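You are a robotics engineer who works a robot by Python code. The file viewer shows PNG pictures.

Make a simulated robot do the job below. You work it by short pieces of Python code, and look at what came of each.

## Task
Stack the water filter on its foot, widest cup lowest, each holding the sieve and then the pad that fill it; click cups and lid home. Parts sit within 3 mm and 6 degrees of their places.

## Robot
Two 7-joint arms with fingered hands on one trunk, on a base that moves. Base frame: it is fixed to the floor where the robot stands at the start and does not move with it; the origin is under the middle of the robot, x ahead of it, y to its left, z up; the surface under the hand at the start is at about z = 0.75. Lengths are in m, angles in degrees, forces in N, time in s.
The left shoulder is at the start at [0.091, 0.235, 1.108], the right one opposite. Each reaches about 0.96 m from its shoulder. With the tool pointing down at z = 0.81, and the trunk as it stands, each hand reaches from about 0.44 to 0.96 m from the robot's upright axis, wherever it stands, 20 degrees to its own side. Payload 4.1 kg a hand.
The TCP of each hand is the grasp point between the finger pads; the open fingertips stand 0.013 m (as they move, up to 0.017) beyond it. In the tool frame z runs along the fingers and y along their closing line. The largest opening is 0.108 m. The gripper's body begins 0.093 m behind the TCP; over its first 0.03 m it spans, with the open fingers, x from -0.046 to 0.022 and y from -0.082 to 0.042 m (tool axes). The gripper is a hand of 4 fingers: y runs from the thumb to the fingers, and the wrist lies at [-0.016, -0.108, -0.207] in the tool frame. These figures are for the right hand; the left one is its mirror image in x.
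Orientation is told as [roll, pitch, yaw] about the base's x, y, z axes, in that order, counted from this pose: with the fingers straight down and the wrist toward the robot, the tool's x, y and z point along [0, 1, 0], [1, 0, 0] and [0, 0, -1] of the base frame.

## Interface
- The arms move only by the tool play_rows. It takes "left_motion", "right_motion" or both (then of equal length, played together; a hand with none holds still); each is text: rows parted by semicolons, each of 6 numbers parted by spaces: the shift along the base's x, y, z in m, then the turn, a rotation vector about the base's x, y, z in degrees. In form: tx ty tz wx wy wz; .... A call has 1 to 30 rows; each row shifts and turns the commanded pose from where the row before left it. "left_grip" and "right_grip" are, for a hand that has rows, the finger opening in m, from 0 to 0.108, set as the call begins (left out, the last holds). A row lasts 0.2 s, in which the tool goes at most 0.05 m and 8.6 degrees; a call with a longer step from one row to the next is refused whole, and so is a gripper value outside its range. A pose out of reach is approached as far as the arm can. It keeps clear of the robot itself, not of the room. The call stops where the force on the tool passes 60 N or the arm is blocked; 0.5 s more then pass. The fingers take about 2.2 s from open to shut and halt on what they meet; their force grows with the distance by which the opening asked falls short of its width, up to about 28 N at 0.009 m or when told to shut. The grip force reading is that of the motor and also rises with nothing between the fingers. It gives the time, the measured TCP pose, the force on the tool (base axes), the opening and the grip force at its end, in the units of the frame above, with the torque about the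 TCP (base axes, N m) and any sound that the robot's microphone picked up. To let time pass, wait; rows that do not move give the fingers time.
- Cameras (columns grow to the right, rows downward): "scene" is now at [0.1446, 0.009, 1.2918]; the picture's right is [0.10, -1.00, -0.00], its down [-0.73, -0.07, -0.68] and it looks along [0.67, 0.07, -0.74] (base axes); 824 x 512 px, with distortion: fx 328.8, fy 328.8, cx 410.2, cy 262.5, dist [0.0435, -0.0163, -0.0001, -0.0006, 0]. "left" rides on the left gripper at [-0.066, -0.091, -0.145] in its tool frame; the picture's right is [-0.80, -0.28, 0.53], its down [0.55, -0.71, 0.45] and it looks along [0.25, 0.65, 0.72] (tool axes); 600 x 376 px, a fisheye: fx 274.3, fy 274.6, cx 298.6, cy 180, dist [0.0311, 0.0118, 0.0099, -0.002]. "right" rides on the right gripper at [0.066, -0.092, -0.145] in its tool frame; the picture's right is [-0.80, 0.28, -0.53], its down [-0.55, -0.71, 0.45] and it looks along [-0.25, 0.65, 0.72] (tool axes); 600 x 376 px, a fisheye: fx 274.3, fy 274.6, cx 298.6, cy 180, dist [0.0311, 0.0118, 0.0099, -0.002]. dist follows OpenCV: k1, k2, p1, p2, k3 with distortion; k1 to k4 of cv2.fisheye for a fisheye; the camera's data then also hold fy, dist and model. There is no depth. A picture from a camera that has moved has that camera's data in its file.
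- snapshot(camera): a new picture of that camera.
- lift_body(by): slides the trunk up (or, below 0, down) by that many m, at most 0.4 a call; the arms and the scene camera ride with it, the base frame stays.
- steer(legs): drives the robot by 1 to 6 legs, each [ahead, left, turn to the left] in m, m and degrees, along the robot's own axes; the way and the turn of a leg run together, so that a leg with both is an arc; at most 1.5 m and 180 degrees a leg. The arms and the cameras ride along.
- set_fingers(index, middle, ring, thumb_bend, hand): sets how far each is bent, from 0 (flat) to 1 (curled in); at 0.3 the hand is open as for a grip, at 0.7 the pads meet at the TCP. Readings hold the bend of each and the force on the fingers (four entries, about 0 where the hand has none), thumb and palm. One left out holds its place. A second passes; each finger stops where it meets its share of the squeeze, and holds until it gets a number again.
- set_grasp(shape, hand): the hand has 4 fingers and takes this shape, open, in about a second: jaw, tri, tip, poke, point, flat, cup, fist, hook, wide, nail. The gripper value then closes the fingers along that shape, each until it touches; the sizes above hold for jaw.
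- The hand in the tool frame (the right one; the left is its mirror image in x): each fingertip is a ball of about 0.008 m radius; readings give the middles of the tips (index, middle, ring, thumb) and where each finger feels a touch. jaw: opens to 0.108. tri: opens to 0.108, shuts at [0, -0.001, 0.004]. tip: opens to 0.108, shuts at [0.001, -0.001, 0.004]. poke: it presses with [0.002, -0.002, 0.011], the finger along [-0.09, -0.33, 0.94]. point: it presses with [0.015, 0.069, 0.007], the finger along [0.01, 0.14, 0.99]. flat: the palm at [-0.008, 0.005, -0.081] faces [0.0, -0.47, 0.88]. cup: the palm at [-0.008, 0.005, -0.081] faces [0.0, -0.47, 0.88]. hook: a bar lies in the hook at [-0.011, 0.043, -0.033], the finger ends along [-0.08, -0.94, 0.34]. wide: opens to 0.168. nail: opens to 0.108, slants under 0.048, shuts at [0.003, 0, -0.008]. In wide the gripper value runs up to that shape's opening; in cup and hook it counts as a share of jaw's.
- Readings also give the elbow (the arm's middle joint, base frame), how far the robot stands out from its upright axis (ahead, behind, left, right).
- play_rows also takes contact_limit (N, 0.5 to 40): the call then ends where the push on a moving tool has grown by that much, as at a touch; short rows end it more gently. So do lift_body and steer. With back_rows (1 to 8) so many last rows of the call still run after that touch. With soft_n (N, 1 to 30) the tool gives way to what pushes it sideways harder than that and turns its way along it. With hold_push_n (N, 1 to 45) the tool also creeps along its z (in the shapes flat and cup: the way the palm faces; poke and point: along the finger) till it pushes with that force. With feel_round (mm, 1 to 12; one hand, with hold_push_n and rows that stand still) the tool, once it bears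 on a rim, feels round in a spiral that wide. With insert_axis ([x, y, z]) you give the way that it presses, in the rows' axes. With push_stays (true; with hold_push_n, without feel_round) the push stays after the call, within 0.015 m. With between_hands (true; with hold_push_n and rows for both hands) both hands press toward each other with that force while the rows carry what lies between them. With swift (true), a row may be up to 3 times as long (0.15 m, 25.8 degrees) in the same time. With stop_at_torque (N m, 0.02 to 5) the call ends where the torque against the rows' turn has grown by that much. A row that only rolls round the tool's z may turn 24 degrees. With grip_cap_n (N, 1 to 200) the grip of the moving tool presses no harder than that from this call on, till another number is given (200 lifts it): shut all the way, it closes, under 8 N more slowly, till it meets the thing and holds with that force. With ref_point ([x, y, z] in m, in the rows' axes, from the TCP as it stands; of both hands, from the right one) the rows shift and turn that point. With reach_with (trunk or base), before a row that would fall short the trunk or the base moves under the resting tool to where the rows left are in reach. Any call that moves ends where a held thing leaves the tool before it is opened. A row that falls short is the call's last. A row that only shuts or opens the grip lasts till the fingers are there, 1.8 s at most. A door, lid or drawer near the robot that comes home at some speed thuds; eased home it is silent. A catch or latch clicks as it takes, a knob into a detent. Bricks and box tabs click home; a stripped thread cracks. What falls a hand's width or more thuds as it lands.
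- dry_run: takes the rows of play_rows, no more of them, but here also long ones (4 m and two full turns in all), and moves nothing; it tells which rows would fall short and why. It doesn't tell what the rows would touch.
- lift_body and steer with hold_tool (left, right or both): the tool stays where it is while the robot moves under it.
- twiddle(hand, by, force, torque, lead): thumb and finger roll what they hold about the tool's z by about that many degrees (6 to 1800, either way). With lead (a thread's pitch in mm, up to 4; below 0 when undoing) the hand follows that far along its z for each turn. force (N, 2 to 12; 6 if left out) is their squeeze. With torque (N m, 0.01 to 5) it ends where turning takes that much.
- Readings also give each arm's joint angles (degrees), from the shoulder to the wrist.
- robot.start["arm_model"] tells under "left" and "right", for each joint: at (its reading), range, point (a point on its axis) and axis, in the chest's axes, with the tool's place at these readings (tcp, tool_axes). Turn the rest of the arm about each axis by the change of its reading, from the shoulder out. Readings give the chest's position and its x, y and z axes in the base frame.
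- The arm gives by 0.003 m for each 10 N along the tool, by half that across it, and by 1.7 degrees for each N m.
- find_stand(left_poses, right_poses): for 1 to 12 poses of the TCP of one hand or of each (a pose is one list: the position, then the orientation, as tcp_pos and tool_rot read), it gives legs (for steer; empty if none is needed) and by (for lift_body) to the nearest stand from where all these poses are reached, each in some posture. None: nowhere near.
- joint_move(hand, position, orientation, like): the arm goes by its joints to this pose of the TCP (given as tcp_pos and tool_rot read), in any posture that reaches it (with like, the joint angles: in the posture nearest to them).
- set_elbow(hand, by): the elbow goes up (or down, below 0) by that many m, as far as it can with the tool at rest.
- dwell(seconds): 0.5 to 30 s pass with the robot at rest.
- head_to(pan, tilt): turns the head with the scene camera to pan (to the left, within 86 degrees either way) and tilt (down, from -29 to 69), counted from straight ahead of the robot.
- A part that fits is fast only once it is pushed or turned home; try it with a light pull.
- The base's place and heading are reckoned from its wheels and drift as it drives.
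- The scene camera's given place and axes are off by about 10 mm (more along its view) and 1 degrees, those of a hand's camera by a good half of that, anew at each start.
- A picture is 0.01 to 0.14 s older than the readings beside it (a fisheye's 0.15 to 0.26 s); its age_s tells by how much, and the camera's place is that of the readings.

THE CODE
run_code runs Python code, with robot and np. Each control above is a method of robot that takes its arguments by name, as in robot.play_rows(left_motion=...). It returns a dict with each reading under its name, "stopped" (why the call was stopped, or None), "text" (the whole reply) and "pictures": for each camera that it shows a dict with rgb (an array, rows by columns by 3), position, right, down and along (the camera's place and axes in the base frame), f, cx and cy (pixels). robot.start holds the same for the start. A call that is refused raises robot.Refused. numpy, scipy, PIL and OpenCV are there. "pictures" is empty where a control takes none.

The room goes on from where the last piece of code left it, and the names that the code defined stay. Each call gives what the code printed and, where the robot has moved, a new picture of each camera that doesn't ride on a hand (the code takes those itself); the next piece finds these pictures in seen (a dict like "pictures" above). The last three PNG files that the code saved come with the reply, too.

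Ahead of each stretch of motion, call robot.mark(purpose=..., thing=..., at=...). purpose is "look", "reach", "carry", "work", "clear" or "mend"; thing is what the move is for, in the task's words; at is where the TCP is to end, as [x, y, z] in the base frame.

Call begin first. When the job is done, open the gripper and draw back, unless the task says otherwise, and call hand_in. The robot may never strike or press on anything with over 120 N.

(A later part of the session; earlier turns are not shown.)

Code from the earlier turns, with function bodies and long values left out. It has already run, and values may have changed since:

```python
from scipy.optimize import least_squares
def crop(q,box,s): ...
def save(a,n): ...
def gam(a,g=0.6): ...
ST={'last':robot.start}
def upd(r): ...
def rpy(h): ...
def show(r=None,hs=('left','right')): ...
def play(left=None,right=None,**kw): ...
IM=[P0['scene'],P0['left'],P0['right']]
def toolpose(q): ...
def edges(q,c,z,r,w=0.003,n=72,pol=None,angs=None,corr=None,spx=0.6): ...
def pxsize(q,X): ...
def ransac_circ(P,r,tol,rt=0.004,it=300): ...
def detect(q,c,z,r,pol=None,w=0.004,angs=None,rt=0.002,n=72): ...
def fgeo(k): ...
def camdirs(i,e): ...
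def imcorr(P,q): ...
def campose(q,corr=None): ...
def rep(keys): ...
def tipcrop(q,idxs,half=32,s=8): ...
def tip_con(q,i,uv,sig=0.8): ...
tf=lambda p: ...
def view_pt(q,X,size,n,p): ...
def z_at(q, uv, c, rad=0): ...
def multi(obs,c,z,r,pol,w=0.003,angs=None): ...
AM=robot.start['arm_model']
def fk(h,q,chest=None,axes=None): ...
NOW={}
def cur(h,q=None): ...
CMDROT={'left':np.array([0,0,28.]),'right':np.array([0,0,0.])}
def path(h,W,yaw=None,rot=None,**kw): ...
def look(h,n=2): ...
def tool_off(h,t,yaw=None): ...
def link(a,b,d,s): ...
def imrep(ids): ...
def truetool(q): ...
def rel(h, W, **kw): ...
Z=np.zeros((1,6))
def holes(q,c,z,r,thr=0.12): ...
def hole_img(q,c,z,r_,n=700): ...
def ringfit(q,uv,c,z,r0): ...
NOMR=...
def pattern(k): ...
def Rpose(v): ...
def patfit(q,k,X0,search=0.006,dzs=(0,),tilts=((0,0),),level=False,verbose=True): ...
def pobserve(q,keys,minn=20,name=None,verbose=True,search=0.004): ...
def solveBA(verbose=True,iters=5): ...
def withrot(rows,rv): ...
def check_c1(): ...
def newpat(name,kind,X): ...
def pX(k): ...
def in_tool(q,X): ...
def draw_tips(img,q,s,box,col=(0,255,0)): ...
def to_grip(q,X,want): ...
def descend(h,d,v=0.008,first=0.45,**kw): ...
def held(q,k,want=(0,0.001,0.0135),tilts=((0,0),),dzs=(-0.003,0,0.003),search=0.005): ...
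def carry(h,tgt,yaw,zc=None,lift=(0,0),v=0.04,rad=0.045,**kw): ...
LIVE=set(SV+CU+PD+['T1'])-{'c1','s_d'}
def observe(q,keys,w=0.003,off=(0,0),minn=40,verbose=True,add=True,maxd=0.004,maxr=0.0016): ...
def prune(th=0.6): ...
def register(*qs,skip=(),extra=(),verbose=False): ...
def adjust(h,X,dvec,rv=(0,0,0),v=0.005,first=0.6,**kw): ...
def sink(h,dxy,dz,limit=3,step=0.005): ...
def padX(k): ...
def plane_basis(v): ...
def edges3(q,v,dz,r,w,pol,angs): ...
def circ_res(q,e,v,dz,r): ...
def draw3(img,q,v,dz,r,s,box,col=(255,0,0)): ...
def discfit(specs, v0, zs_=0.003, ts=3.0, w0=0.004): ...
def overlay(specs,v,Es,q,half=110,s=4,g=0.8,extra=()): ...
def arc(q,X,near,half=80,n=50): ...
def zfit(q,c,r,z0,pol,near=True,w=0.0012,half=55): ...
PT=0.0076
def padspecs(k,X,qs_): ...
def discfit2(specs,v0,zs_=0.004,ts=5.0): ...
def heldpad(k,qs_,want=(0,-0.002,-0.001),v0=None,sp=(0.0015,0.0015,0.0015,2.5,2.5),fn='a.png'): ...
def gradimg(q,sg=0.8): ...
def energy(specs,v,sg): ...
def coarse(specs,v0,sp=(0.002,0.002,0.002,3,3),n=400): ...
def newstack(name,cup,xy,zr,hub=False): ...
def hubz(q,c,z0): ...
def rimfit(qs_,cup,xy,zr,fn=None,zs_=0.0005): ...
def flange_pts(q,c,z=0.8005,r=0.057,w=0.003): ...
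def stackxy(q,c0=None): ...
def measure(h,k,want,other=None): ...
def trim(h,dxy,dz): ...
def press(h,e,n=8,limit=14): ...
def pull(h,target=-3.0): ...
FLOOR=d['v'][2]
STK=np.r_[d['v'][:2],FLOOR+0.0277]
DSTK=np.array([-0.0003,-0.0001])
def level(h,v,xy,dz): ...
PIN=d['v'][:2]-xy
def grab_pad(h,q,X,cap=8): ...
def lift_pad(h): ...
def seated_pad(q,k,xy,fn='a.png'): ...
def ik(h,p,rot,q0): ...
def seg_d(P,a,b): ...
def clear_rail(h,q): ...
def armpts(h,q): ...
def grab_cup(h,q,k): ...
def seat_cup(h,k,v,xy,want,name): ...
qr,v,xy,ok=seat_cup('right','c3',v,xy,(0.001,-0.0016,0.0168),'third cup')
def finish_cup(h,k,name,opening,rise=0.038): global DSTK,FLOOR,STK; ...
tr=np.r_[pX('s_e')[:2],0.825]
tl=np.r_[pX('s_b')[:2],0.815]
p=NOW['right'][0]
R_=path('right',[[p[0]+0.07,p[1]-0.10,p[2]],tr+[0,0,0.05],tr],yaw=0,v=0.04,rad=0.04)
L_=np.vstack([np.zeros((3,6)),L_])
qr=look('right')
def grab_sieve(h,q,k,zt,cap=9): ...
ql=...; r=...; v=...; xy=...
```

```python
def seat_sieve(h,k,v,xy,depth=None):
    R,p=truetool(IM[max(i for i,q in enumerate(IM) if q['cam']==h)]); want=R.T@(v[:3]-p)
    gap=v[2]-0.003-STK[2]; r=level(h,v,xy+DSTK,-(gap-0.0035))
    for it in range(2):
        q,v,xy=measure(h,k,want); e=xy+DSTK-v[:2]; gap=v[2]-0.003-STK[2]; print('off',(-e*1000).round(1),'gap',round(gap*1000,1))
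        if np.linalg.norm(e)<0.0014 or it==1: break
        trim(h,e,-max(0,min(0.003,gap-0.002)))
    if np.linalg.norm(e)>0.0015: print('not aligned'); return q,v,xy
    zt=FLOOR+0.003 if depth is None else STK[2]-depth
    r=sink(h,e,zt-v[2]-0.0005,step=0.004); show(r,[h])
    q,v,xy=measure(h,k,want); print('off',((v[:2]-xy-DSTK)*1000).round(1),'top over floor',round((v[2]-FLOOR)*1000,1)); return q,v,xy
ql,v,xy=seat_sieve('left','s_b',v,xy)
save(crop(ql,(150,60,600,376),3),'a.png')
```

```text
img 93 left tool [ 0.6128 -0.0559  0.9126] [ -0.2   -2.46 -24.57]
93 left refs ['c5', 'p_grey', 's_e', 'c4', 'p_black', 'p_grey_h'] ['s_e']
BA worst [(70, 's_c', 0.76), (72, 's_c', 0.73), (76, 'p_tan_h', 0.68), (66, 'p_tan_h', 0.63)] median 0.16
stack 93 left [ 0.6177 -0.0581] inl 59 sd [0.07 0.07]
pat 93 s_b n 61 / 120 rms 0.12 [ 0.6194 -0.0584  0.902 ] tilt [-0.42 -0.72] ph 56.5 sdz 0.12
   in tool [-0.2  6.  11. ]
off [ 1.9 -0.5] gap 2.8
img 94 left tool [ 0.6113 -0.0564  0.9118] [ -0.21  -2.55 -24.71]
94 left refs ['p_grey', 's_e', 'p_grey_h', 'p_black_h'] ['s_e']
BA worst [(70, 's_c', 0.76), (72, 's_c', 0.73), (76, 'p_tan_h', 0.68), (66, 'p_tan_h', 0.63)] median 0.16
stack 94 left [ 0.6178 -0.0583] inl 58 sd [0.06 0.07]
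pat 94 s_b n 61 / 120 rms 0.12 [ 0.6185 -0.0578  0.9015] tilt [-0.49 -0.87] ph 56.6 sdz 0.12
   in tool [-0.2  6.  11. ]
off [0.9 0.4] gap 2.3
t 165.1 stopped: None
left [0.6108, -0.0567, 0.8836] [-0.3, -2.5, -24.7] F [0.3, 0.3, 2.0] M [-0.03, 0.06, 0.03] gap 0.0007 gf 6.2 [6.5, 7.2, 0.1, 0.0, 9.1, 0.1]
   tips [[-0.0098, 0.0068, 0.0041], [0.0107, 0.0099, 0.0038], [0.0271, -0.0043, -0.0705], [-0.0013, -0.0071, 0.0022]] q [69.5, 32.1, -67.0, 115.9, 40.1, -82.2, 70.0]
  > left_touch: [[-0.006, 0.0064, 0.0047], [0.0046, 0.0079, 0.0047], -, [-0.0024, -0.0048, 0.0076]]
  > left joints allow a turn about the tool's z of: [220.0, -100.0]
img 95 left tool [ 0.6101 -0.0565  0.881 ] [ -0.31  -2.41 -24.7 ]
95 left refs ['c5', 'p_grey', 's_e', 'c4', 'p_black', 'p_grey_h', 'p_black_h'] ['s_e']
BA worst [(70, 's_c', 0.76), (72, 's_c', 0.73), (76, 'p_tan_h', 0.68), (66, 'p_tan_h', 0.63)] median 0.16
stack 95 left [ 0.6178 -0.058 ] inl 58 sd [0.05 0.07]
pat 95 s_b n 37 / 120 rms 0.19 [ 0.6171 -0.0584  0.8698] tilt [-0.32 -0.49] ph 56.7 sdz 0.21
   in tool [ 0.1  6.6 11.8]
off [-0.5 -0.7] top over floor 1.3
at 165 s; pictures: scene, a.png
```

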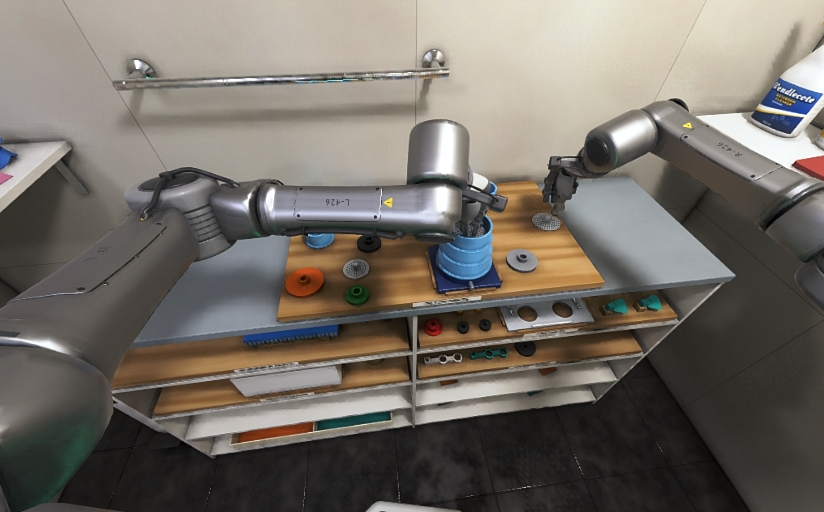

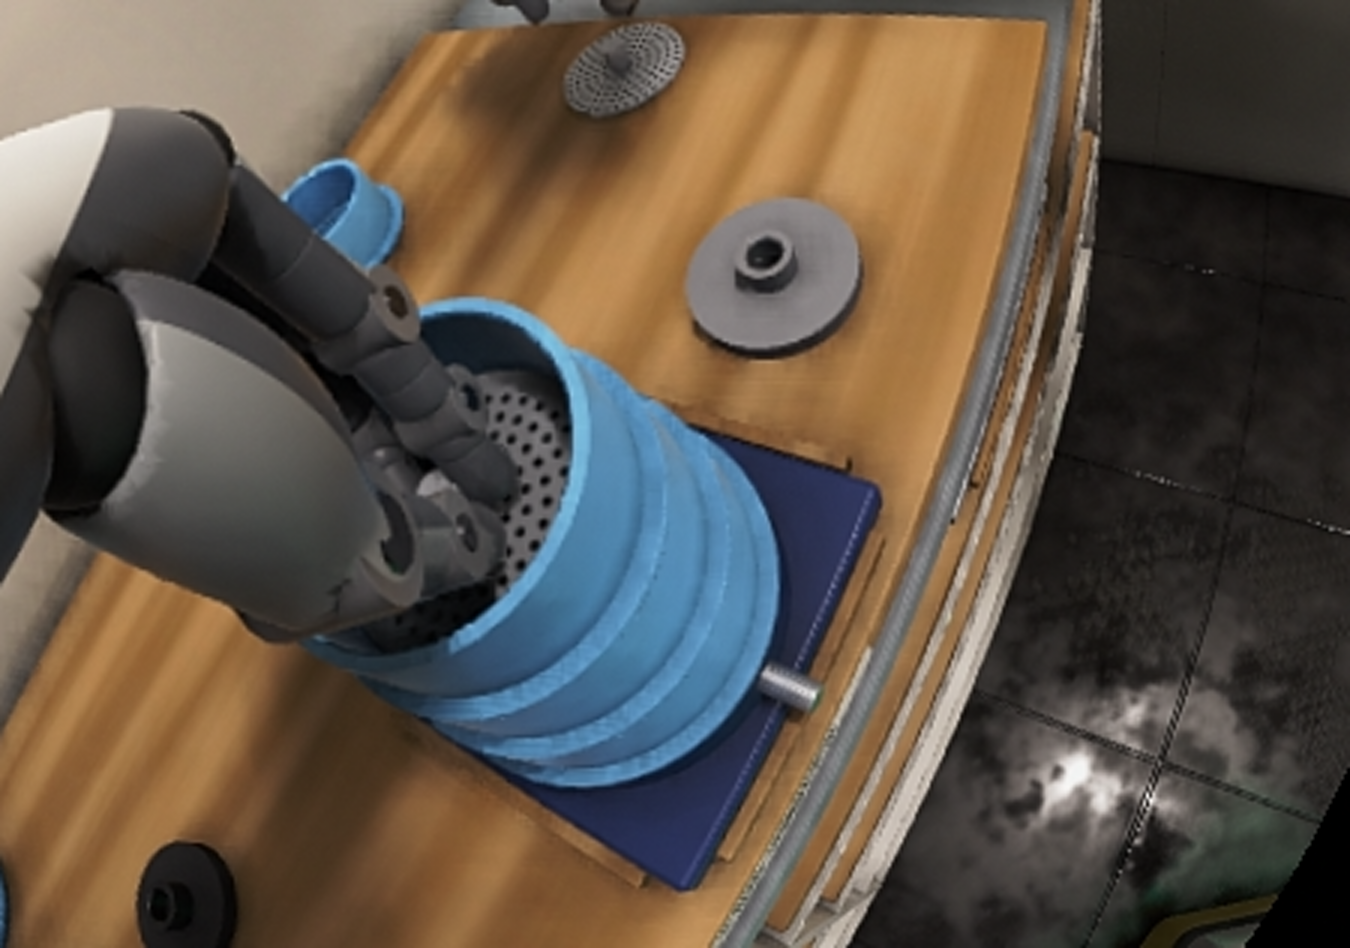

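```python
def finish_sieve(h,k,name,rise=0.045,opening=0.013):
    global PIN
    robot.mark(purpose="clear",thing=name,at=[STK[0],STK[1],STK[2]+0.03])
    r=play(**{h:Z,h+'_grip':opening}); show(r,[h])
    r=play(**{h:rel(h,[[0,0,rise]],v=0.015)})
    q=look(h); register(q); xy=stackxy(q); d=patfit(q,k,np.r_[xy,FLOOR+0.003],dzs=(-0.002,0,0.002))
    save(gam(crop(q,(190,130,430,376),4),0.7),'c.png')
    if d is None: return q,False
    PIN=d['v'][:2]-xy-DSTK; print('sieve over floor',round((d['v'][2]-FLOOR)*1000,1),'pin',(PIN*1000).round(1))
    return q,abs(d['v'][2]-FLOOR-0.003)<0.0013 and np.degrees(np.linalg.norm(d['v'][3:5]))<2
ql,ok=finish_sieve('left','s_b','third sieve'); print(ok)
if ok:
    robot.mark(purpose="reach",thing="orange pad",at=[0.544,0.265,0.779])
    upd(robot.set_grasp(shape='nail',hand='left'))
    tl=np.r_[padX('p_orange')[:2],0.805]; p=NOW['left'][0]
    r=play(left=path('left',[p+[-0.025,0.15,0],tl+[0,-0.005,0.05],tl],yaw=-10,v=0.04,rad=0.05),left_grip=0.033); show(r,['left'])
    ql=look('left'); register(ql); print(in_tool(ql,padX('p_orange')))
    v=heldpad('p_orange',[ql],v0=np.r_[padX('p_orange'),0,0],sp=(0.0007,0.0007,0.0005,0.3,0.3))
```

```text
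t 166.2 stopped: None
left [0.612, -0.0569, 0.8828] [-0.2, -2.6, -24.6] F [2.8, -2.0, 2.0] M [0.02, 0.09, -0.03] gap 0.0158 gf 5.2 [0.0, 0.0, 0.1, 0.1, 4.9, 0.0]
   tips [[-0.009, 0.0149, 0.0047], [0.0088, 0.0146, 0.0039], [0.027, -0.008, -0.0596], [-0.0003, -0.0148, 0.0036]] q [69.6, 32.0, -66.9, 115.8, 40.2, -82.2, 70.0]
  > left_mean force: [1.02, -0.31, 2.07]
  > left_touch: [-, -, -, [-0.001, -0.0327, -0.0128]]
  > right_mean force: [-0.33, 0.11, -0.06]
  > left joints allow a turn about the tool's z of: [220.0, -100.0]
img 96 left tool [ 0.6088 -0.0548  0.9146] [ -0.11  -2.35 -24.72]
96 left refs ['p_grey', 's_e', 'c4', 'p_black', 'p_grey_h', 'p_black_h'] ['s_e']
BA worst [(70, 's_c', 0.76), (72, 's_c', 0.73), (76, 'p_tan_h', 0.68), (66, 'p_tan_h', 0.63)] median 0.16
stack 96 left [ 0.6179 -0.0579] inl 59 sd [0.06 0.07]
pat 96 s_b n 80 / 120 rms 0.11 [ 0.6188 -0.058   0.8703] tilt [-0.09  0.07] ph 58.0 sdz 0.18
sieve over floor 1.8 pin [ 1.1 -0.3]
True
t 172.2 stopped: None
left [0.547, 0.2626, 0.806] [0.3, -0.4, -9.9] F [0.4, -0.1, 0.3] M [-0.01, 0.01, 0.03] gap 0.0344 gf 0.1 [0.1, 0.0, 0.1, 0.0, 0.1, 0.1]
   tips [[-0.0012, 0.0247, -0.0071], [0.0102, -0.0033, -0.051], [0.027, -0.008, -0.0596], [0.0007, -0.0246, -0.0089]] q [37.5, 72.2, -55.6, 135.9, 33.6, -68.2, 68.0]
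  > left joints allow a turn about the tool's z of: [240.0, -90.0]
img 97 left tool [0.545  0.2637 0.8056] [ 0.39 -0.22 -9.78]
97 left refs ['p_orange', 'p_green', 's_f', 'p_black', 'p_orange_h', 'p_green_h', 'p_black_h'] ['s_f']
BA worst [(70, 's_c', 0.76), (72, 's_c', 0.73), (76, 'p_tan_h', 0.69), (66, 'p_tan_h', 0.63)] median 0.16
[ 0.00075577 -0.00080856  0.0253037 ]
disc [0.5446 0.265  0.779 ] tilt [0.04 0.1 ] sd [0.13 0.07 0.24] [0.22 0.2 ] inl [(77, 90), (25, 36), (29, 36)]
   in tool [ 0.6 -0.9 25.2]
at 172 s; pictures: scene, c.png, a.png
```

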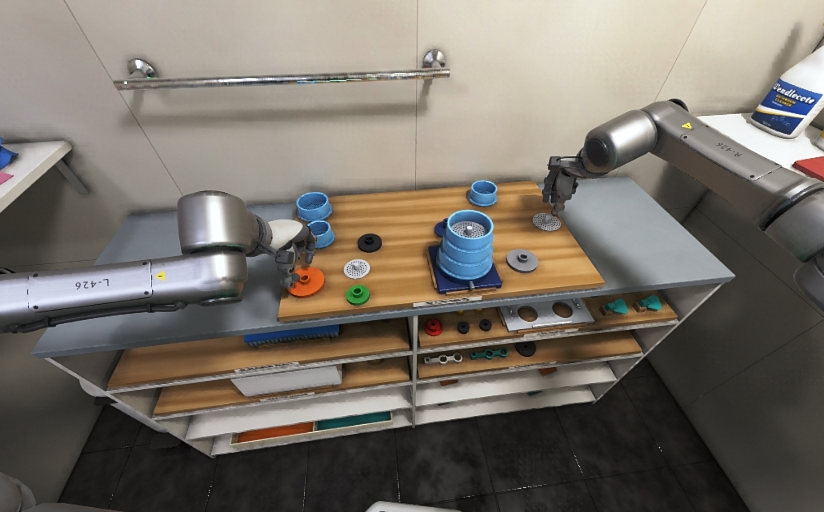

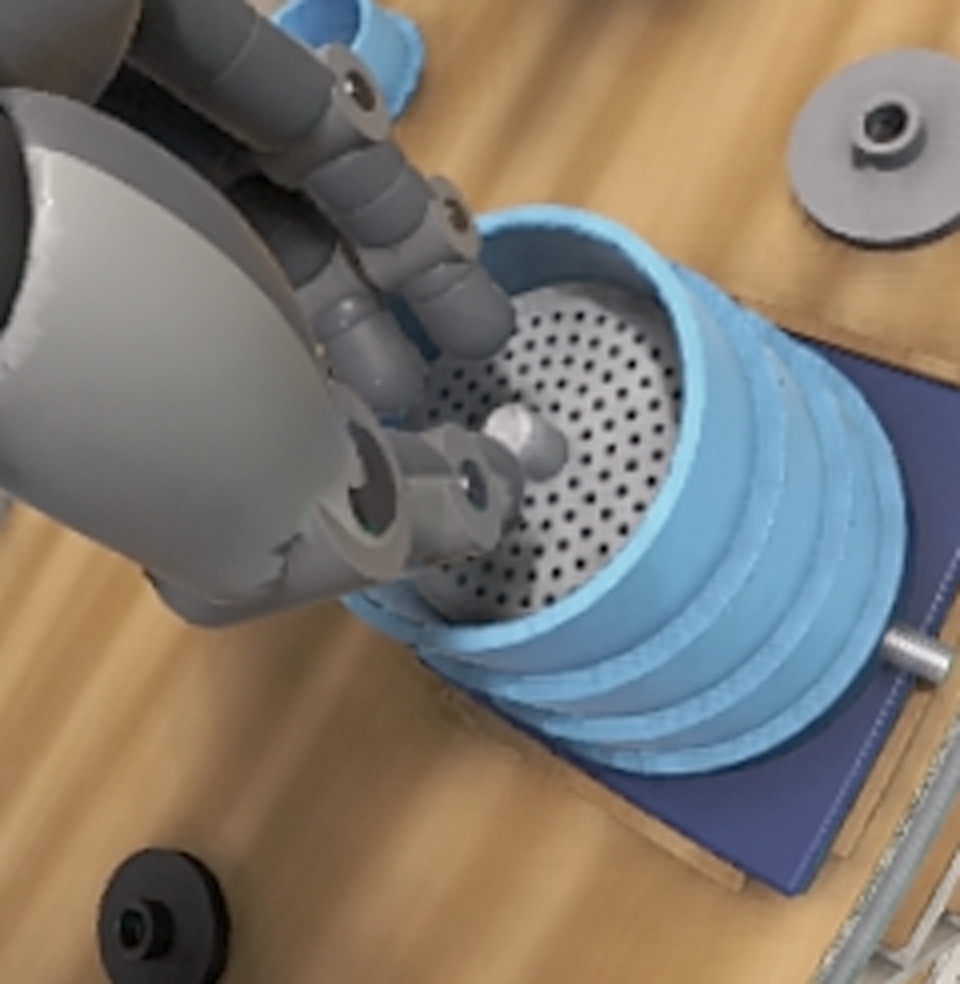

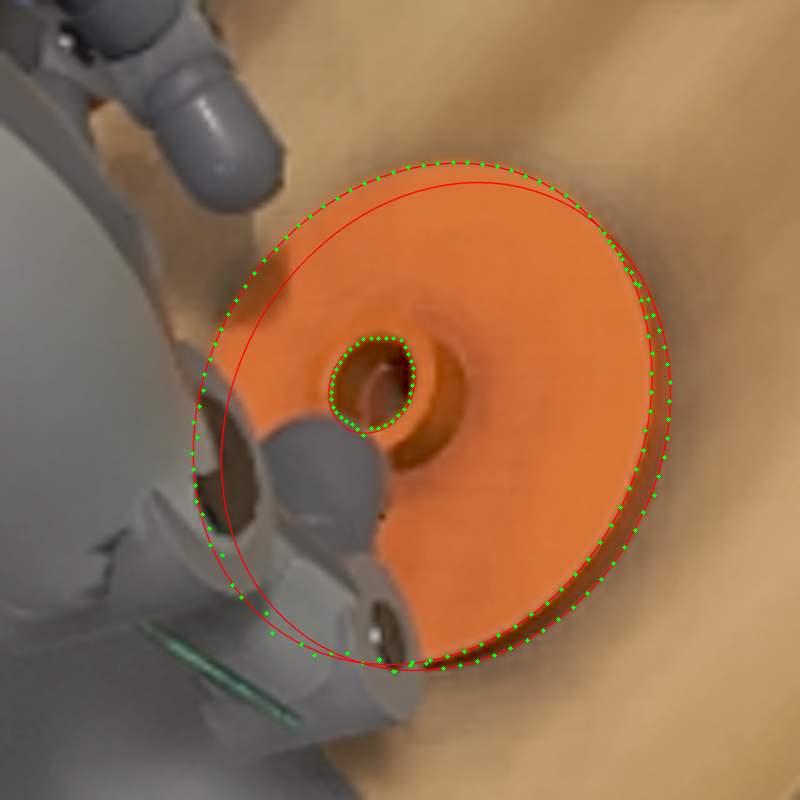

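```python
def grab_pad(h,q,X,cap=8):
    d=to_grip(q,X,(0.0008 if h=='right' else -0.0005,-0.001,-0.002)); print('descend',(d*1000).round(1))
    rows=rel(h,[[d[0],d[1],d[2]*0.45],d],v=0.006,rad=0.005)
    r=play(**{h:rows},contact_limit=3); show(r,[h])
    touch=lambda r:r[h+'_finger forces'][0]+r[h+'_finger forces'][4]
    if touch(r)<1.5: r=play(**{h:np.zeros((4,6))},hold_push_n=3); show(r,[h])
    if touch(r)<1.0: print('no touch'); return False
    r=play(**{h:np.zeros((6,6)),h+'_grip':0.0},grip_cap_n=cap,hold_push_n=3); show(r,[h])
    r=play(**{h:np.zeros((5,6))},hold_push_n=9); show(r,[h])
    t=r[h+'_fingertips']; return 0.028<t[0][1]-t[3][1]<0.036
def pad_off(h):
    t=np.array(ST['last'][h+'_fingertips']); m=(t[0]+t[3])/2; return np.array([m[0],m[1],-0.001])
ok=grab_pad('left',ql,v[:3]); LIVE.discard('p_orange'); print(ok)
robot.mark(purpose="carry",thing="orange pad",at=[STK[0],STK[1],STK[2]-0.002])
if ok and lift_pad('left'):
    cur('left'); w=pad_off('left'); tgt=np.r_[STK[:2],STK[2]+0.020]-tool_off('left',w*[1,1,0],-25); p=NOW['left'][0]
    r=play(left=path('left',[p+[0,-0.01,0.08],[0.60,0.06,tgt[2]+0.018],tgt+[0,0,0.018],tgt],yaw=-25,v=0.032,rad=0.045,rspan=(0.15,0.9))); show(r,['left'])
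    ql,v,xy=measure('left','p_orange',w); print('off',((v[:2]-xy-DSTK-PIN/2)*1000).round(1),'gap',round((v[2]-PT-STK[2])*1000,1))
```

```text
descend [  0.4   1.3 -27.2]
t 174.2 stopped: None
left [0.5482, 0.2632, 0.7795] [0.4, -0.2, -9.8] F [0.2, -0.3, 0.2] M [0.02, 0.0, 0.04] gap 0.0344 gf 0.1 [0.0, 0.0, 0.0, 0.0, 0.0, 0.1]
   tips [[-0.0012, 0.0247, -0.0071], [0.0102, -0.0033, -0.051], [0.027, -0.008, -0.0596], [0.0007, -0.0246, -0.0089]] q [36.0, 71.0, -57.9, 133.8, 30.0, -66.1, 68.6]
  > left joints allow a turn about the tool's z of: [240.0, -100.0]
t 175.1 stopped: None
left [0.5476, 0.263, 0.7792] [0.4, -0.5, -9.7] F [0.8, 0.0, 3.8] M [-0.01, -0.07, 0.0] gap 0.0346 gf 0.0 [3.9, 0.0, 0.0, 0.1, 0.5, 0.0]
   tips [[-0.0012, 0.0247, -0.0071], [0.0102, -0.0033, -0.051], [0.027, -0.008, -0.0596], [0.0007, -0.0246, -0.0089]] q [35.8, 70.9, -57.9, 133.7, 29.6, -65.9, 68.5]
  > left_mean force: [0.16, 0.47, 2.09]
  > left_touch: [[-0.0056, 0.0222, 0.0015], -, -, [-0.0043, -0.0211, 0.0]]
  > right_mean force: [0.2, 0.04, 0.08]
  > left joints allow a turn about the tool's z of: [240.0, -100.0]
t 176.8 stopped: None
left [0.5485, 0.263, 0.7786] [0.4, -0.5, -9.7] F [1.2, 0.2, 4.1] M [-0.01, -0.06, 0.05] gap 0.0163 gf 0.1 [7.1, 0.1, 0.1, 0.0, 2.3, 0.0]
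   tips [[-0.0034, 0.0105, -0.0073], [0.01, -0.0054, -0.0499], [0.027, -0.008, -0.0596], [-0.0003, -0.0243, -0.0084]] q [35.9, 70.9, -57.8, 133.7, 29.8, -66.0, 68.5]
  > left_mean force: [0.55, 0.22, 3.16]
  > left_touch: [[-0.0072, 0.0064, 0.0009], -, -, [-0.0005, -0.0169, -0.0093]]
  > right_mean force: [0.05, -0.07, -0.01]
  > left joints allow a turn about the tool's z of: [240.0, -100.0]
t 178.1 stopped: None
left [0.5484, 0.2639, 0.7783] [0.4, -0.6, -9.7] F [0.3, 1.3, 8.8] M [-0.03, 0.07, 0.03] gap 0.0164 gf 8.3 [12.4, 0.0, 0.0, 0.0, 11.4, 0.0]
   tips [[-0.0034, 0.0076, -0.0076], [0.009, -0.004, -0.0605], [0.0273, -0.0054, -0.0692], [0.0005, -0.0228, -0.0089]] q [35.7, 70.8, -57.9, 133.5, 29.6, -65.8, 68.5]
  > left_mean force: [-0.27, 0.89, 6.85]
  > left_touch: [[-0.0055, 0.0031, -0.0031], -, -, [-0.0022, -0.0182, -0.0066]]
  > right_mean force: [-0.02, 0.14, 0.03]
  > left joints allow a turn about the tool's z of: [240.0, -100.0]
True
t 179.5 stopped: None
left [0.5467, 0.2636, 0.8064] [0.4, -0.4, -9.7] F [-0.1, -0.5, 0.1] M [-0.01, 0.0, -0.01] gap 0.0155 gf 3.6 [3.0, 0.1, 0.1, 0.0, 3.0, 0.0]
   tips [[-0.0048, 0.0082, -0.0064], [0.0096, -0.0035, -0.06], [0.0266, -0.0062, -0.0683], [0.0005, -0.0228, -0.0089]] q [38.1, 72.7, -56.2, 135.8, 33.9, -67.7, 68.3]
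  > left_touch: [[-0.0037, 0.0025, -0.0073], -, -, [-0.0009, -0.0159, -0.0093]]
  > left joints allow a turn about the tool's z of: [240.0, -90.0]
t 183.7 stopped: None
left [0.6276, -0.0595, 0.9154] [0.6, 0.0, -24.7] F [0.2, -0.8, -0.5] M [0.0, 0.02, -0.01] gap 0.0148 gf 3.3 [3.3, 0.0, 0.0, 0.1, 3.2, 0.0]
   tips [[-0.0034, 0.0083, -0.0066], [0.0096, -0.0035, -0.06], [0.0266, -0.0062, -0.0683], [0.0005, -0.0228, -0.0089]] q [74.1, 31.4, -64.0, 112.1, 47.5, -84.2, 66.7]
  > left_touch: [[-0.0025, 0.0033, -0.0066], -, -, [0.0, -0.016, -0.0096]]
  > left joints allow a turn about the tool's z of: [210.0, -120.0]
img 98 left tool [ 0.6257 -0.0577  0.9158] [  0.53  -0.07 -24.69]
98 left refs ['c5', 'p_grey', 's_e', 'p_black', 'p_grey_h', 'p_black_h'] ['s_e']
BA worst [(70, 's_c', 0.76), (72, 's_c', 0.73), (76, 'p_tan_h', 0.69), (66, 'p_tan_h', 0.63)] median 0.16
stack 98 left [ 0.6176 -0.0576] inl 60 sd [0.06 0.07]
disc [ 0.621  -0.057   0.9161] tilt [0.59 2.15] sd [0.14 0.05 0.21] [0.21 0.19] inl [(61, 90), (28, 36), (29, 36)]
   in tool [-0.4 -5.9 -0.9]
off [3.1 0.5] gap 12.3
at 184 s; pictures: scene, a.png
```

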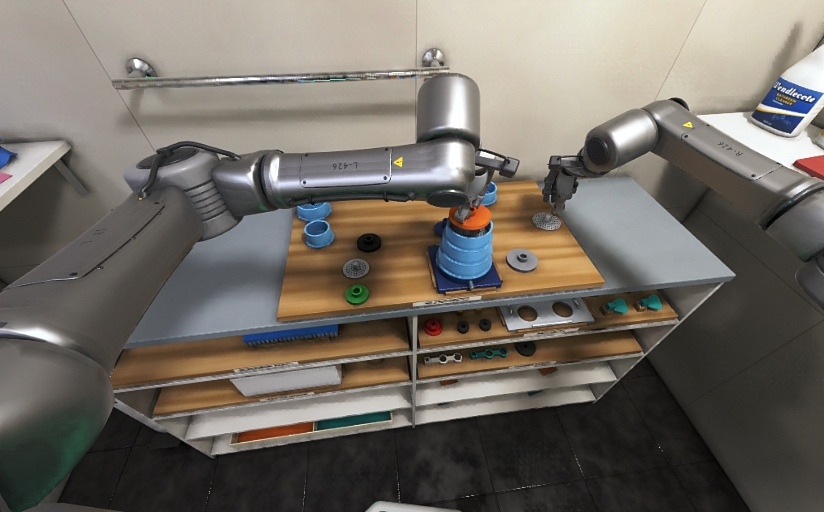

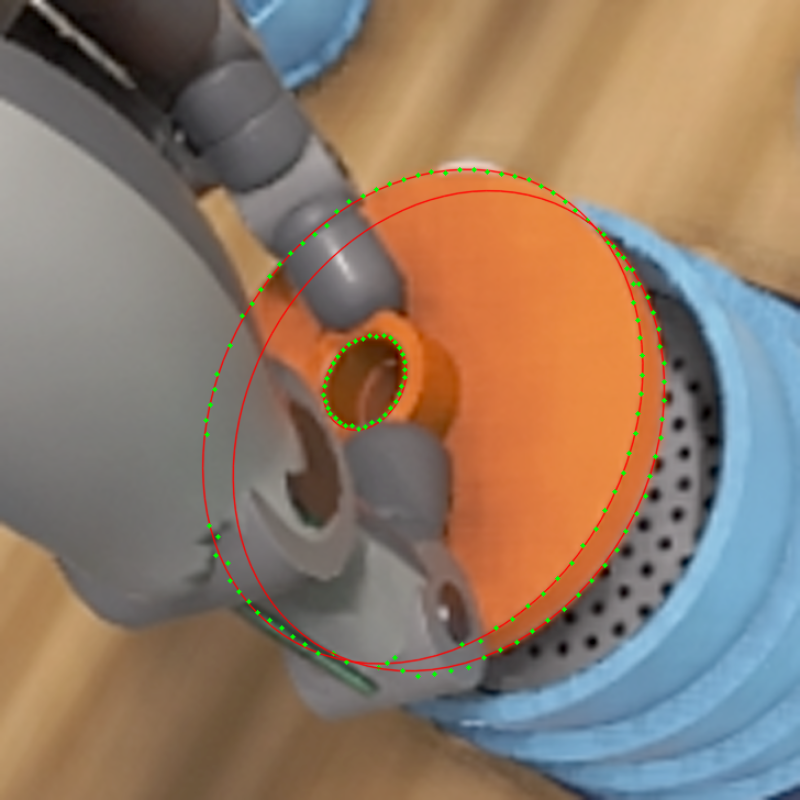

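```python
def lastq(h): return IM[max(i for i,q in enumerate(IM) if q['cam']==h)]
def rimcheck(q,xy,k):
    # the near inner edge of the top rim as an independent check of the stack's centre
    r=NOMR[k]+0.0013; v=np.r_[xy,STK[2],0,0]; e=edges3(q,v,0,r,0.002,[0,0.5,1],arc(q,v,True,75,50))
    if len(e)<15: return
    s=least_squares(lambda x:circ_res(q,e,np.r_[x,STK[2],0,0],0,r)/0.3,xy,loss='cauchy',x_scale=0.001); print('   rim says',((s.x-xy)*1000).round(1),'inl',int((np.abs(s.fun)<1.7).sum()))
def seat_pad(h,k,v,xy,depth):
    R,p=truetool(lastq(h)); want=R.T@(v[:3]-p); aim=lambda xy:xy+DSTK+PIN*0.4
    gap=v[2]-PT-STK[2]; vv=v.copy(); tl=np.degrees(np.linalg.norm(v[3:5])); vv[3:5]*=0 if tl<2.5 else 0.6
    r=level(h,vv,aim(xy),-(gap-0.0045))
    for it in range(2):
        q,v,xy=measure(h,k,want); rimcheck(q,xy+DSTK,k); e=aim(xy)-v[:2]; gap=v[2]-PT-STK[2]; print('off',(-e*1000).round(1),'gap',round(gap*1000,1))
        if np.linalg.norm(e)<0.0014 or it==1: break
        trim(h,e,-max(0,min(0.003,gap-0.003)))
    if np.linalg.norm(e)>0.0015: print('not aligned'); return q,v,xy
    r=sink(h,e,STK[2]-depth-v[2],limit=2.5,step=0.003); show(r,[h])
    q=look(h); register(q); R,p=truetool(q); X=p+R@want; print('face below rim (if not slipped)',round((STK[2]-X[2])*1000,1),'off',((X[:2]-xy-DSTK)*1000).round(1))
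    save(gam(crop(q,(190,130,430,376),4),0.7),'b.png'); return q,v,xy
ql,v,xy=seat_pad('left','p_orange',v,xy,0.004)
```

```text
img 99 left tool [ 0.6215 -0.059   0.9079] [ 4.500e-01 -2.000e-02 -2.476e+01]
99 left refs ['p_grey', 's_e', 'p_black', 'p_grey_h', 'p_black_h'] ['s_e']
BA worst [(70, 's_c', 0.76), (72, 's_c', 0.73), (76, 'p_tan_h', 0.69), (66, 'p_tan_h', 0.63)] median 0.16
stack 99 left [ 0.6178 -0.058 ] inl 60 sd [0.06 0.07]
disc [ 0.617  -0.0564  0.9099] tilt [0.71 2.04] sd [0.14 0.05 0.21] [0.21 0.18] inl [(59, 90), (31, 36), (29, 36)]
   in tool [-0.4 -5.9 -0.9]
   rim says [-0.5 -0.3] inl 38
off [-1.   1.5] gap 6.1
img 100 left tool [ 0.6243 -0.0599  0.9049] [ 4.900e-01 -1.000e-02 -2.477e+01]
100 left refs ['c5', 'p_grey', 's_e', 'p_black', 'p_grey_h', 'p_black_h'] ['s_e']
BA worst [(70, 's_c', 0.76), (72, 's_c', 0.73), (76, 'p_tan_h', 0.69), (66, 'p_tan_h', 0.63)] median 0.16
stack 100 left [ 0.6179 -0.0579] inl 59 sd [0.06 0.07]
disc [ 0.6184 -0.0573  0.9068] tilt [0.93 1.97] sd [0.15 0.04 0.23] [0.23 0.19] inl [(62, 90), (31, 36), (30, 36)]
   in tool [-0.3 -5.9 -0.8]
   rim says [-0.4 -0.3] inl 41
off [0.3 0.5] gap 3.0
t 186.9 stopped: None
left [0.624, -0.0629, 0.8913] [0.6, 0.0, -24.7] F [-0.4, 0.5, -0.2] M [0.0, 0.0, 0.04] gap 0.0148 gf 3.7 [3.2, 0.0, 0.1, 0.0, 3.3, 0.1]
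   tips [[-0.0034, 0.0083, -0.0066], [0.0096, -0.0035, -0.06], [0.0266, -0.0062, -0.0683], [0.0005, -0.0228, -0.0089]] q [71.9, 30.5, -65.6, 111.9, 44.6, -83.2, 67.3]
  > left_touch: [[-0.0015, 0.0032, -0.0066], -, -, [0.0, -0.016, -0.0089]]
  > left joints allow a turn about the tool's z of: [210.0, -140.0]
img 101 left tool [ 0.6224 -0.0616  0.8897] [  0.55   0.09 -24.73]
101 left refs ['p_grey', 's_e', 'p_black', 'p_grey_h', 'p_black_h'] ['s_e']
BA worst [(70, 's_c', 0.76), (72, 's_c', 0.74), (76, 'p_tan_h', 0.69), (66, 'p_tan_h', 0.63)] median 0.16
face below rim (if not slipped) 4.6 off [ 0.1 -1.2]
at 187 s; pictures: scene, a.png, b.png
```

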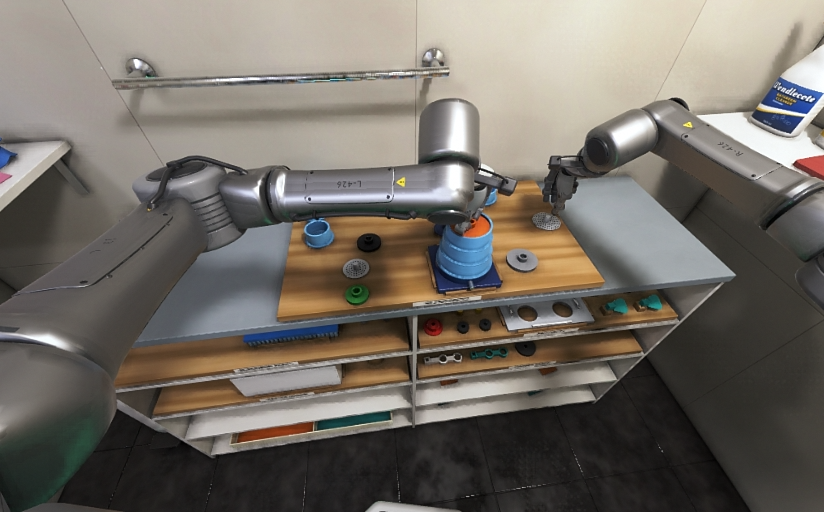

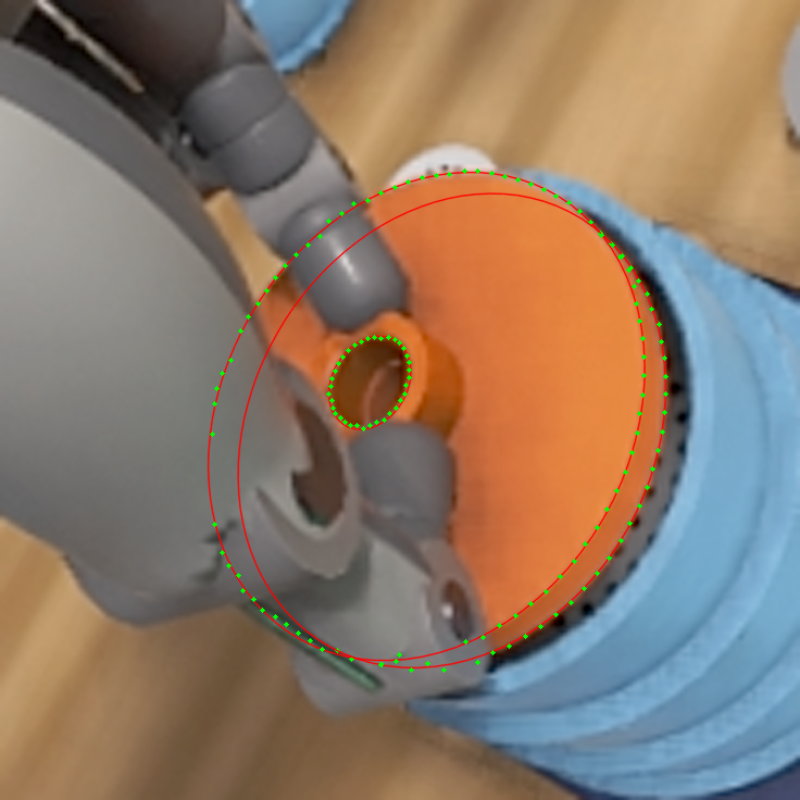

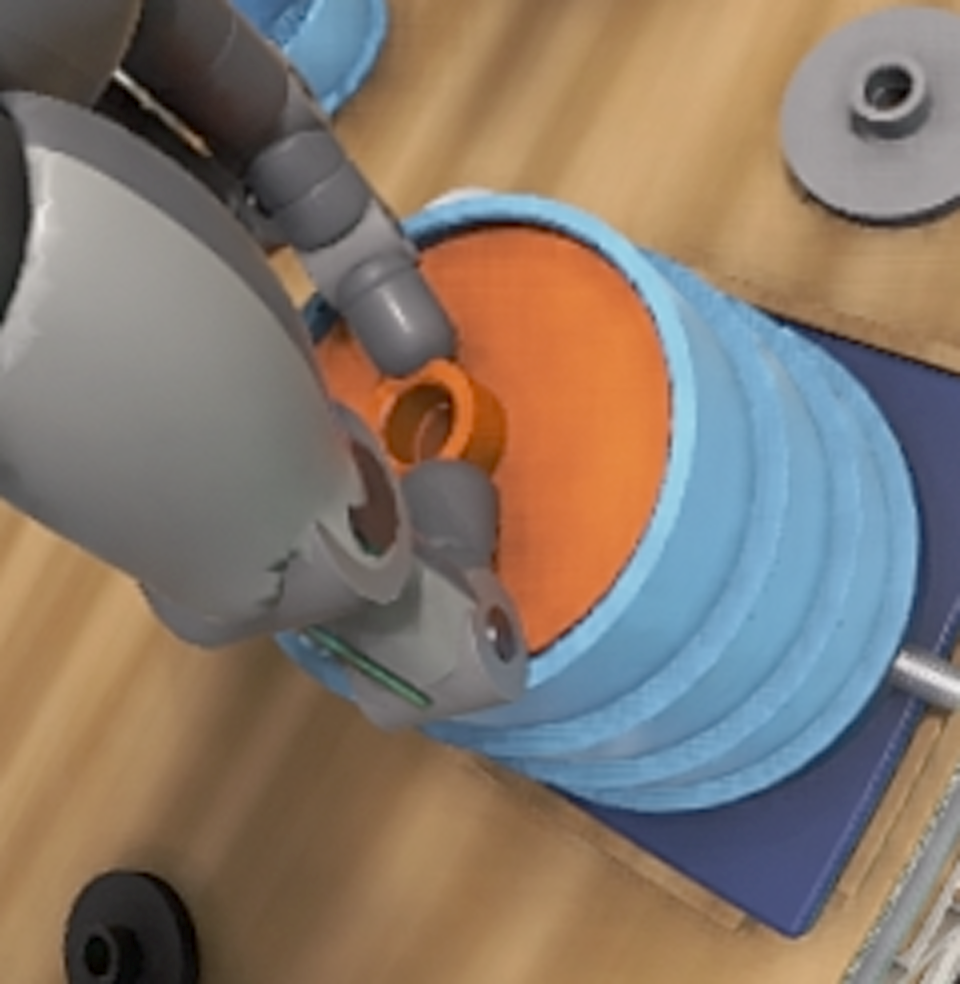

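```python
import inspect
robot.mark(purpose="clear",thing="orange pad",at=[0.622,-0.062,0.928])
r=play(left=Z,left_grip=0.025); show(r,['left'])
r=play(left=rel('left',[[0,0,0.038]],v=0.015)); show(r,['left'])
ql=look('left'); register(ql); xy=stackxy(ql); seated_pad(ql,'p_orange',xy)
save(gam(ql['rgb'],0.7),'b.png')
```

```text
t 188.4 stopped: None
left [0.6241, -0.0613, 0.8918] [0.6, 0.0, -24.7] F [-0.2, -0.6, -0.7] M [-0.01, 0.0, 0.0] gap 0.0264 gf 0.1 [0.0, 0.1, 0.0, 0.0, 0.1, 0.1]
   tips [[-0.0014, 0.0199, -0.0074], [0.0091, -0.0024, -0.0543], [0.0267, -0.0079, -0.061], [0.0004, -0.0241, -0.0085]] q [72.0, 30.6, -65.6, 112.0, 44.6, -83.2, 67.3]
  > left_mean force: [-0.04, -0.16, 0.11]
  > right_mean force: [0.08, 0.08, 0.0]
  > left joints allow a turn about the tool's z of: [210.0, -140.0]
t 189.7 stopped: None
left [0.6237, -0.061, 0.9309] [0.6, 0.0, -24.7] F [-0.3, -0.3, -0.6] M [-0.01, 0.01, 0.01] gap 0.0249 gf 0.0 [0.0, 0.1, 0.1, 0.0, 0.1, 0.0]
   tips [[-0.0023, 0.0204, -0.0077], [0.0104, -0.0041, -0.0511], [0.0266, -0.0078, -0.0594], [0.0002, -0.0208, -0.0087]] q [75.8, 31.7, -63.2, 112.6, 49.4, -85.2, 67.1]
  > left joints allow a turn about the tool's z of: [210.0, -120.0]
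img 102 left tool [ 0.6241 -0.0602  0.9289] [  0.51  -0.07 -24.71]
102 left refs ['c5', 'p_grey', 's_e', 'c4', 's_c', 'p_black', 'p_grey_h', 'p_black_h'] ['s_e']
BA worst [(70, 's_c', 0.76), (72, 's_c', 0.73), (76, 'p_tan_h', 0.69), (66, 'p_tan_h', 0.63)] median 0.16
stack 102 left [ 0.6177 -0.0579] inl 59 sd [0.07 0.07]
disc [ 0.6183 -0.0581  0.8786] tilt [0.53 0.55] sd [0.42 0.11 0.68] [0.26 0.29] inl [(36, 50), (14, 36), (35, 36)]
pad above its seat: scan 0.5 fit -0.5 mm, offset [ 0.6 -0.2]
at 190 s; pictures: scene, a.png, b.png
```

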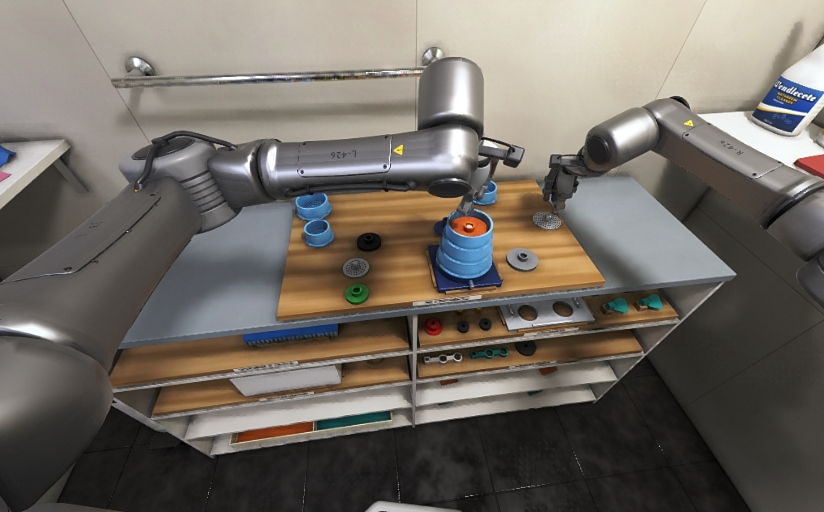

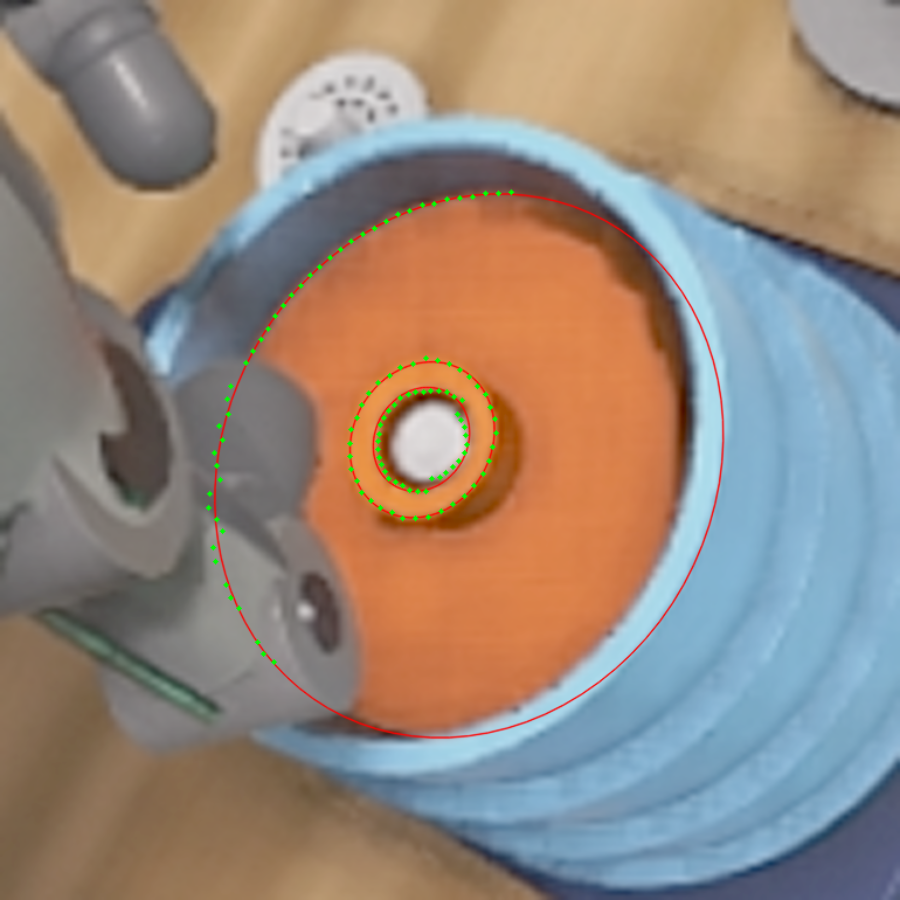

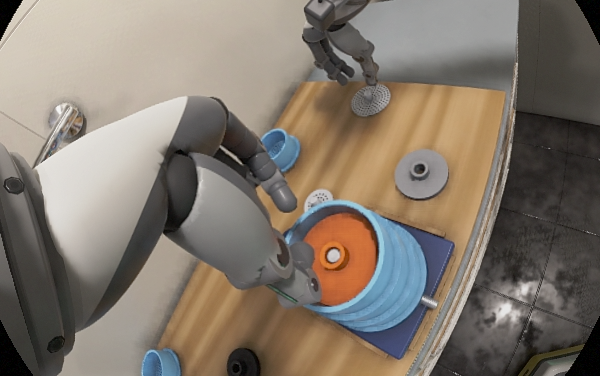

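```python
print(LIVE, CMDROT)
for k in ['c4','c5','c6','s_e','s_f','s_c']: print(k,pX(k))
```

```text
{'c6', 'c5', 'p_grey', 's_e', 'p_green', 's_f', 'c4', 's_c', 'p_black'} {'left': array([  0.,   0., -25.]), 'right': array([0., 0., 0.])}
c4 [0.77455869 0.3136098  0.78021934]
c5 [ 0.87240391 -0.11230295  0.78021934]
c6 [0.67547726 0.27136523 0.78021934]
s_e [ 0.79023588 -0.26408256  0.77417131]
s_f [0.59296437 0.16895661 0.77417131]
s_c [ 0.74892467 -0.08379124  0.77417131]
at 190 s; pictures: none, as the robot has not moved
```

```python
q0=np.array(ST['last']['left_joints']) if 'left_joints' in ST['last'] else None
print([k for k in ST['last'].keys()])
key=[k for k in ST['last'] if k.startswith('left') and 'joint' in k]; print(key, [ST['last'][k] for k in key])
```

```text
['stopped', 'text', 'time', 'left_tcp_pos', 'left_tool_rot', 'left_force', 'left_moment', 'left_finger_gap', 'left_finger_force', 'left_shape', 'left_bend', 'left_finger forces', 'left_fingertips', 'left_joint angles', 'left_elbow', 'right_tcp_pos', 'right_tool_rot', 'right_force', 'right_moment', 'right_finger_gap', 'right_finger_force', 'right_shape', 'right_bend', 'right_finger forces', 'right_fingertips', 'right_joint angles', 'right_elbow', "left joints allow a turn about the tool's z of", 'trunk travel left (down, up)', 'robot x, y, heading', 'stands out', 'chest position', 'chest axes', 'head pan, tilt', 'pictures']
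['left_joint angles', "left joints allow a turn about the tool's z of"] [[75.8, 31.7, -63.2, 112.6, 49.4, -85.2, 67.1], [210.0, -120.0]]
at 190 s; pictures: none, as the robot has not moved
```

```python
q0=np.array(ST['last']['left_joint angles'])
for yaw in (0,10,20,30):
    q=q0.copy(); print('yaw',yaw)
    for u,p in [(0.2,(0.635,0.02,0.925)),(0.5,(0.68,0.17,0.89)),(0.8,(0.74,0.27,0.85)),(1,(0.7745,0.3136,0.834)),(1,(0.7745,0.3136,0.80)),(1,(0.76,0.30,0.85))]:
        q=ik('left',np.array(p),[0,0,-25+u*(yaw+25)],q); print(p,q.round(0),clear_rail('left',q))
print(AM['left']['range'])
```

```text
yaw 0
(0.635, 0.02, 0.925) [ 71.  41. -61. 117.  50. -84.  66.] (197, 272, array([-0.82, -0.13, -0.55]))
(0.68, 0.17, 0.89) [ 62.  56. -58. 114.  50. -74.  59.] (133, 200, array([-0.78, -0.35, -0.52]))
(0.74, 0.27, 0.85) [ 58.  58. -58. 100.  50. -65.  53.] (78, 124, array([-0.69, -0.55, -0.48]))
(0.7745, 0.3136, 0.834) [ 58.  57. -58.  91.  51. -62.  51.] (42, 84, array([-0.62, -0.64, -0.46]))
(0.7745, 0.3136, 0.8) [ 56.  55. -59.  89.  48. -60.  51.] (52, 84, array([-0.62, -0.63, -0.47]))
(0.76, 0.3, 0.85) [ 59.  58. -57.  95.  50. -65.  53.] (57, 101, array([-0.64, -0.6 , -0.48]))
yaw 10
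(0.635, 0.02, 0.925) [ 71.  41. -61. 117.  49. -85.  68.] (199, 273, array([-0.82, -0.12, -0.56]))
(0.68, 0.17, 0.89) [ 62.  55. -58. 115.  48. -78.  64.] (136, 203, array([-0.77, -0.33, -0.54]))
(0.74, 0.27, 0.85) [ 58.  57. -58. 101.  47. -70.  62.] (84, 128, array([-0.68, -0.51, -0.53]))
(0.7745, 0.3136, 0.834) [ 59.  55. -59.  91.  46. -68.  62.] (47, 88, array([-0.61, -0.59, -0.53]))
(0.7745, 0.3136, 0.8) [ 56.  54. -60.  89.  43. -66.  63.] (57, 88, array([-0.62, -0.58, -0.53]))
(0.76, 0.3, 0.85) [ 59.  56. -58.  96.  46. -72.  64.] (63, 105, array([-0.63, -0.55, -0.54]))
yaw 20
(0.635, 0.02, 0.925) [ 71.  40. -61. 117.  49. -87.  70.] (200, 275, array([-0.82, -0.12, -0.57]))
(0.68, 0.17, 0.89) [ 62.  54. -59. 115.  46. -81.  70.] (139, 206, array([-0.76, -0.32, -0.56]))
(0.74, 0.27, 0.85) [ 59.  55. -59. 101.  44. -76.  70.] (88, 131, array([-0.67, -0.48, -0.57]))
(0.7745, 0.3136, 0.834) [ 60.  53. -59.  91.  42. -75.  72.] (49, 90, array([-0.61, -0.55, -0.57]))
(0.7745, 0.3136, 0.8) [ 57.  52. -60.  89.  40. -72.  73.] (58, 90, array([-0.62, -0.54, -0.57]))
(0.76, 0.3, 0.85) [ 60.  54. -59.  95.  43. -78.  74.] (65, 107, array([-0.63, -0.52, -0.58]))
yaw 30
(0.635, 0.02, 0.925) [ 71.  40. -61. 117.  48. -88.  72.] (201, 276, array([-0.81, -0.11, -0.57]))
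(0.68, 0.17, 0.89) [ 63.  52. -59. 115.  45. -85.  74.] (141, 208, array([-0.76, -0.3 , -0.58]))
(0.74, 0.27, 0.85) [ 60.  54. -59. 100.  42. -81.  78.] (90, 133, array([-0.67, -0.46, -0.59]))
(0.7745, 0.3136, 0.834) [ 61.  51. -60.  89.  41. -81.  81.] (48, 91, array([-0.6 , -0.53, -0.59]))
(0.7745, 0.3136, 0.8) [ 58.  50. -61.  87.  38. -78.  82.] (57, 91, array([-0.61, -0.52, -0.6 ]))
(0.76, 0.3, 0.85) [ 61.  52. -59.  94.  41. -85.  83.] (64, 108, array([-0.62, -0.5 , -0.6 ]))
[[-66.0, 170.0], [-23.0, 147.0], [-147.0, 147.0], [2.0, 144.0], [-164.0, 164.0], [-115.0, 115.0], [-172.0, 172.0]]
at 190 s; pictures: none, as the robot has not moved
```

```python
h='left'; k='c4'
tgt=np.r_[pX(k)[:2]-tool_off(h,(0.002,0.0005,0),10)[:2],0.834]
robot.mark(purpose="reach",thing="fourth cup",at=[float(tgt[0]),float(tgt[1]),0.80])
upd(robot.set_grasp(shape='tri',hand=h)); cur(h)
rows=path(h,[[0.63,0.04,0.93],[0.715,0.25,0.865],tgt],yaw=10,v=0.045,rad=0.06,rspan=(0.05,0.9))
r=play(left=rows,left_grip=0.092); show(r,[h])
ql=look(h); register(ql); print('in tool',(in_tool(ql,pX(k))*1000).round(1))
save(gam(ql['rgb'],0.7),'a.png')
```

```text
t 194.1 stopped: None
left [0.775, 0.3083, 0.8358] [0.7, -0.3, 10.4] F [0.9, -1.2, 0.0] M [0.0, 0.0, 0.0] gap 0.0939 gf 0.0 [0.1, 0.1, 0.1, 0.0, 0.0, 0.0]
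   tips [[-0.0088, 0.0541, 0.0054], [0.0088, 0.0529, 0.0045], [0.0271, -0.0068, -0.0594], [0.0062, -0.054, 0.0031]] q [58.4, 54.6, -58.1, 92.1, 44.1, -70.0, 62.9]
  > left joints allow a turn about the tool's z of: [100.0, -110.0]
img 103 left tool [0.7748 0.3098 0.834 ] [ 0.73 -0.3  10.37]
103 left refs ['c4'] ['c6', 'c4']
BA worst [(70, 's_c', 0.76), (72, 's_c', 0.73), (76, 'p_tan_h', 0.69), (66, 'p_tan_h', 0.63)] median 0.16
in tool [ 0.9  0.8 54. ]
at 194 s; pictures: scene, a.png
```

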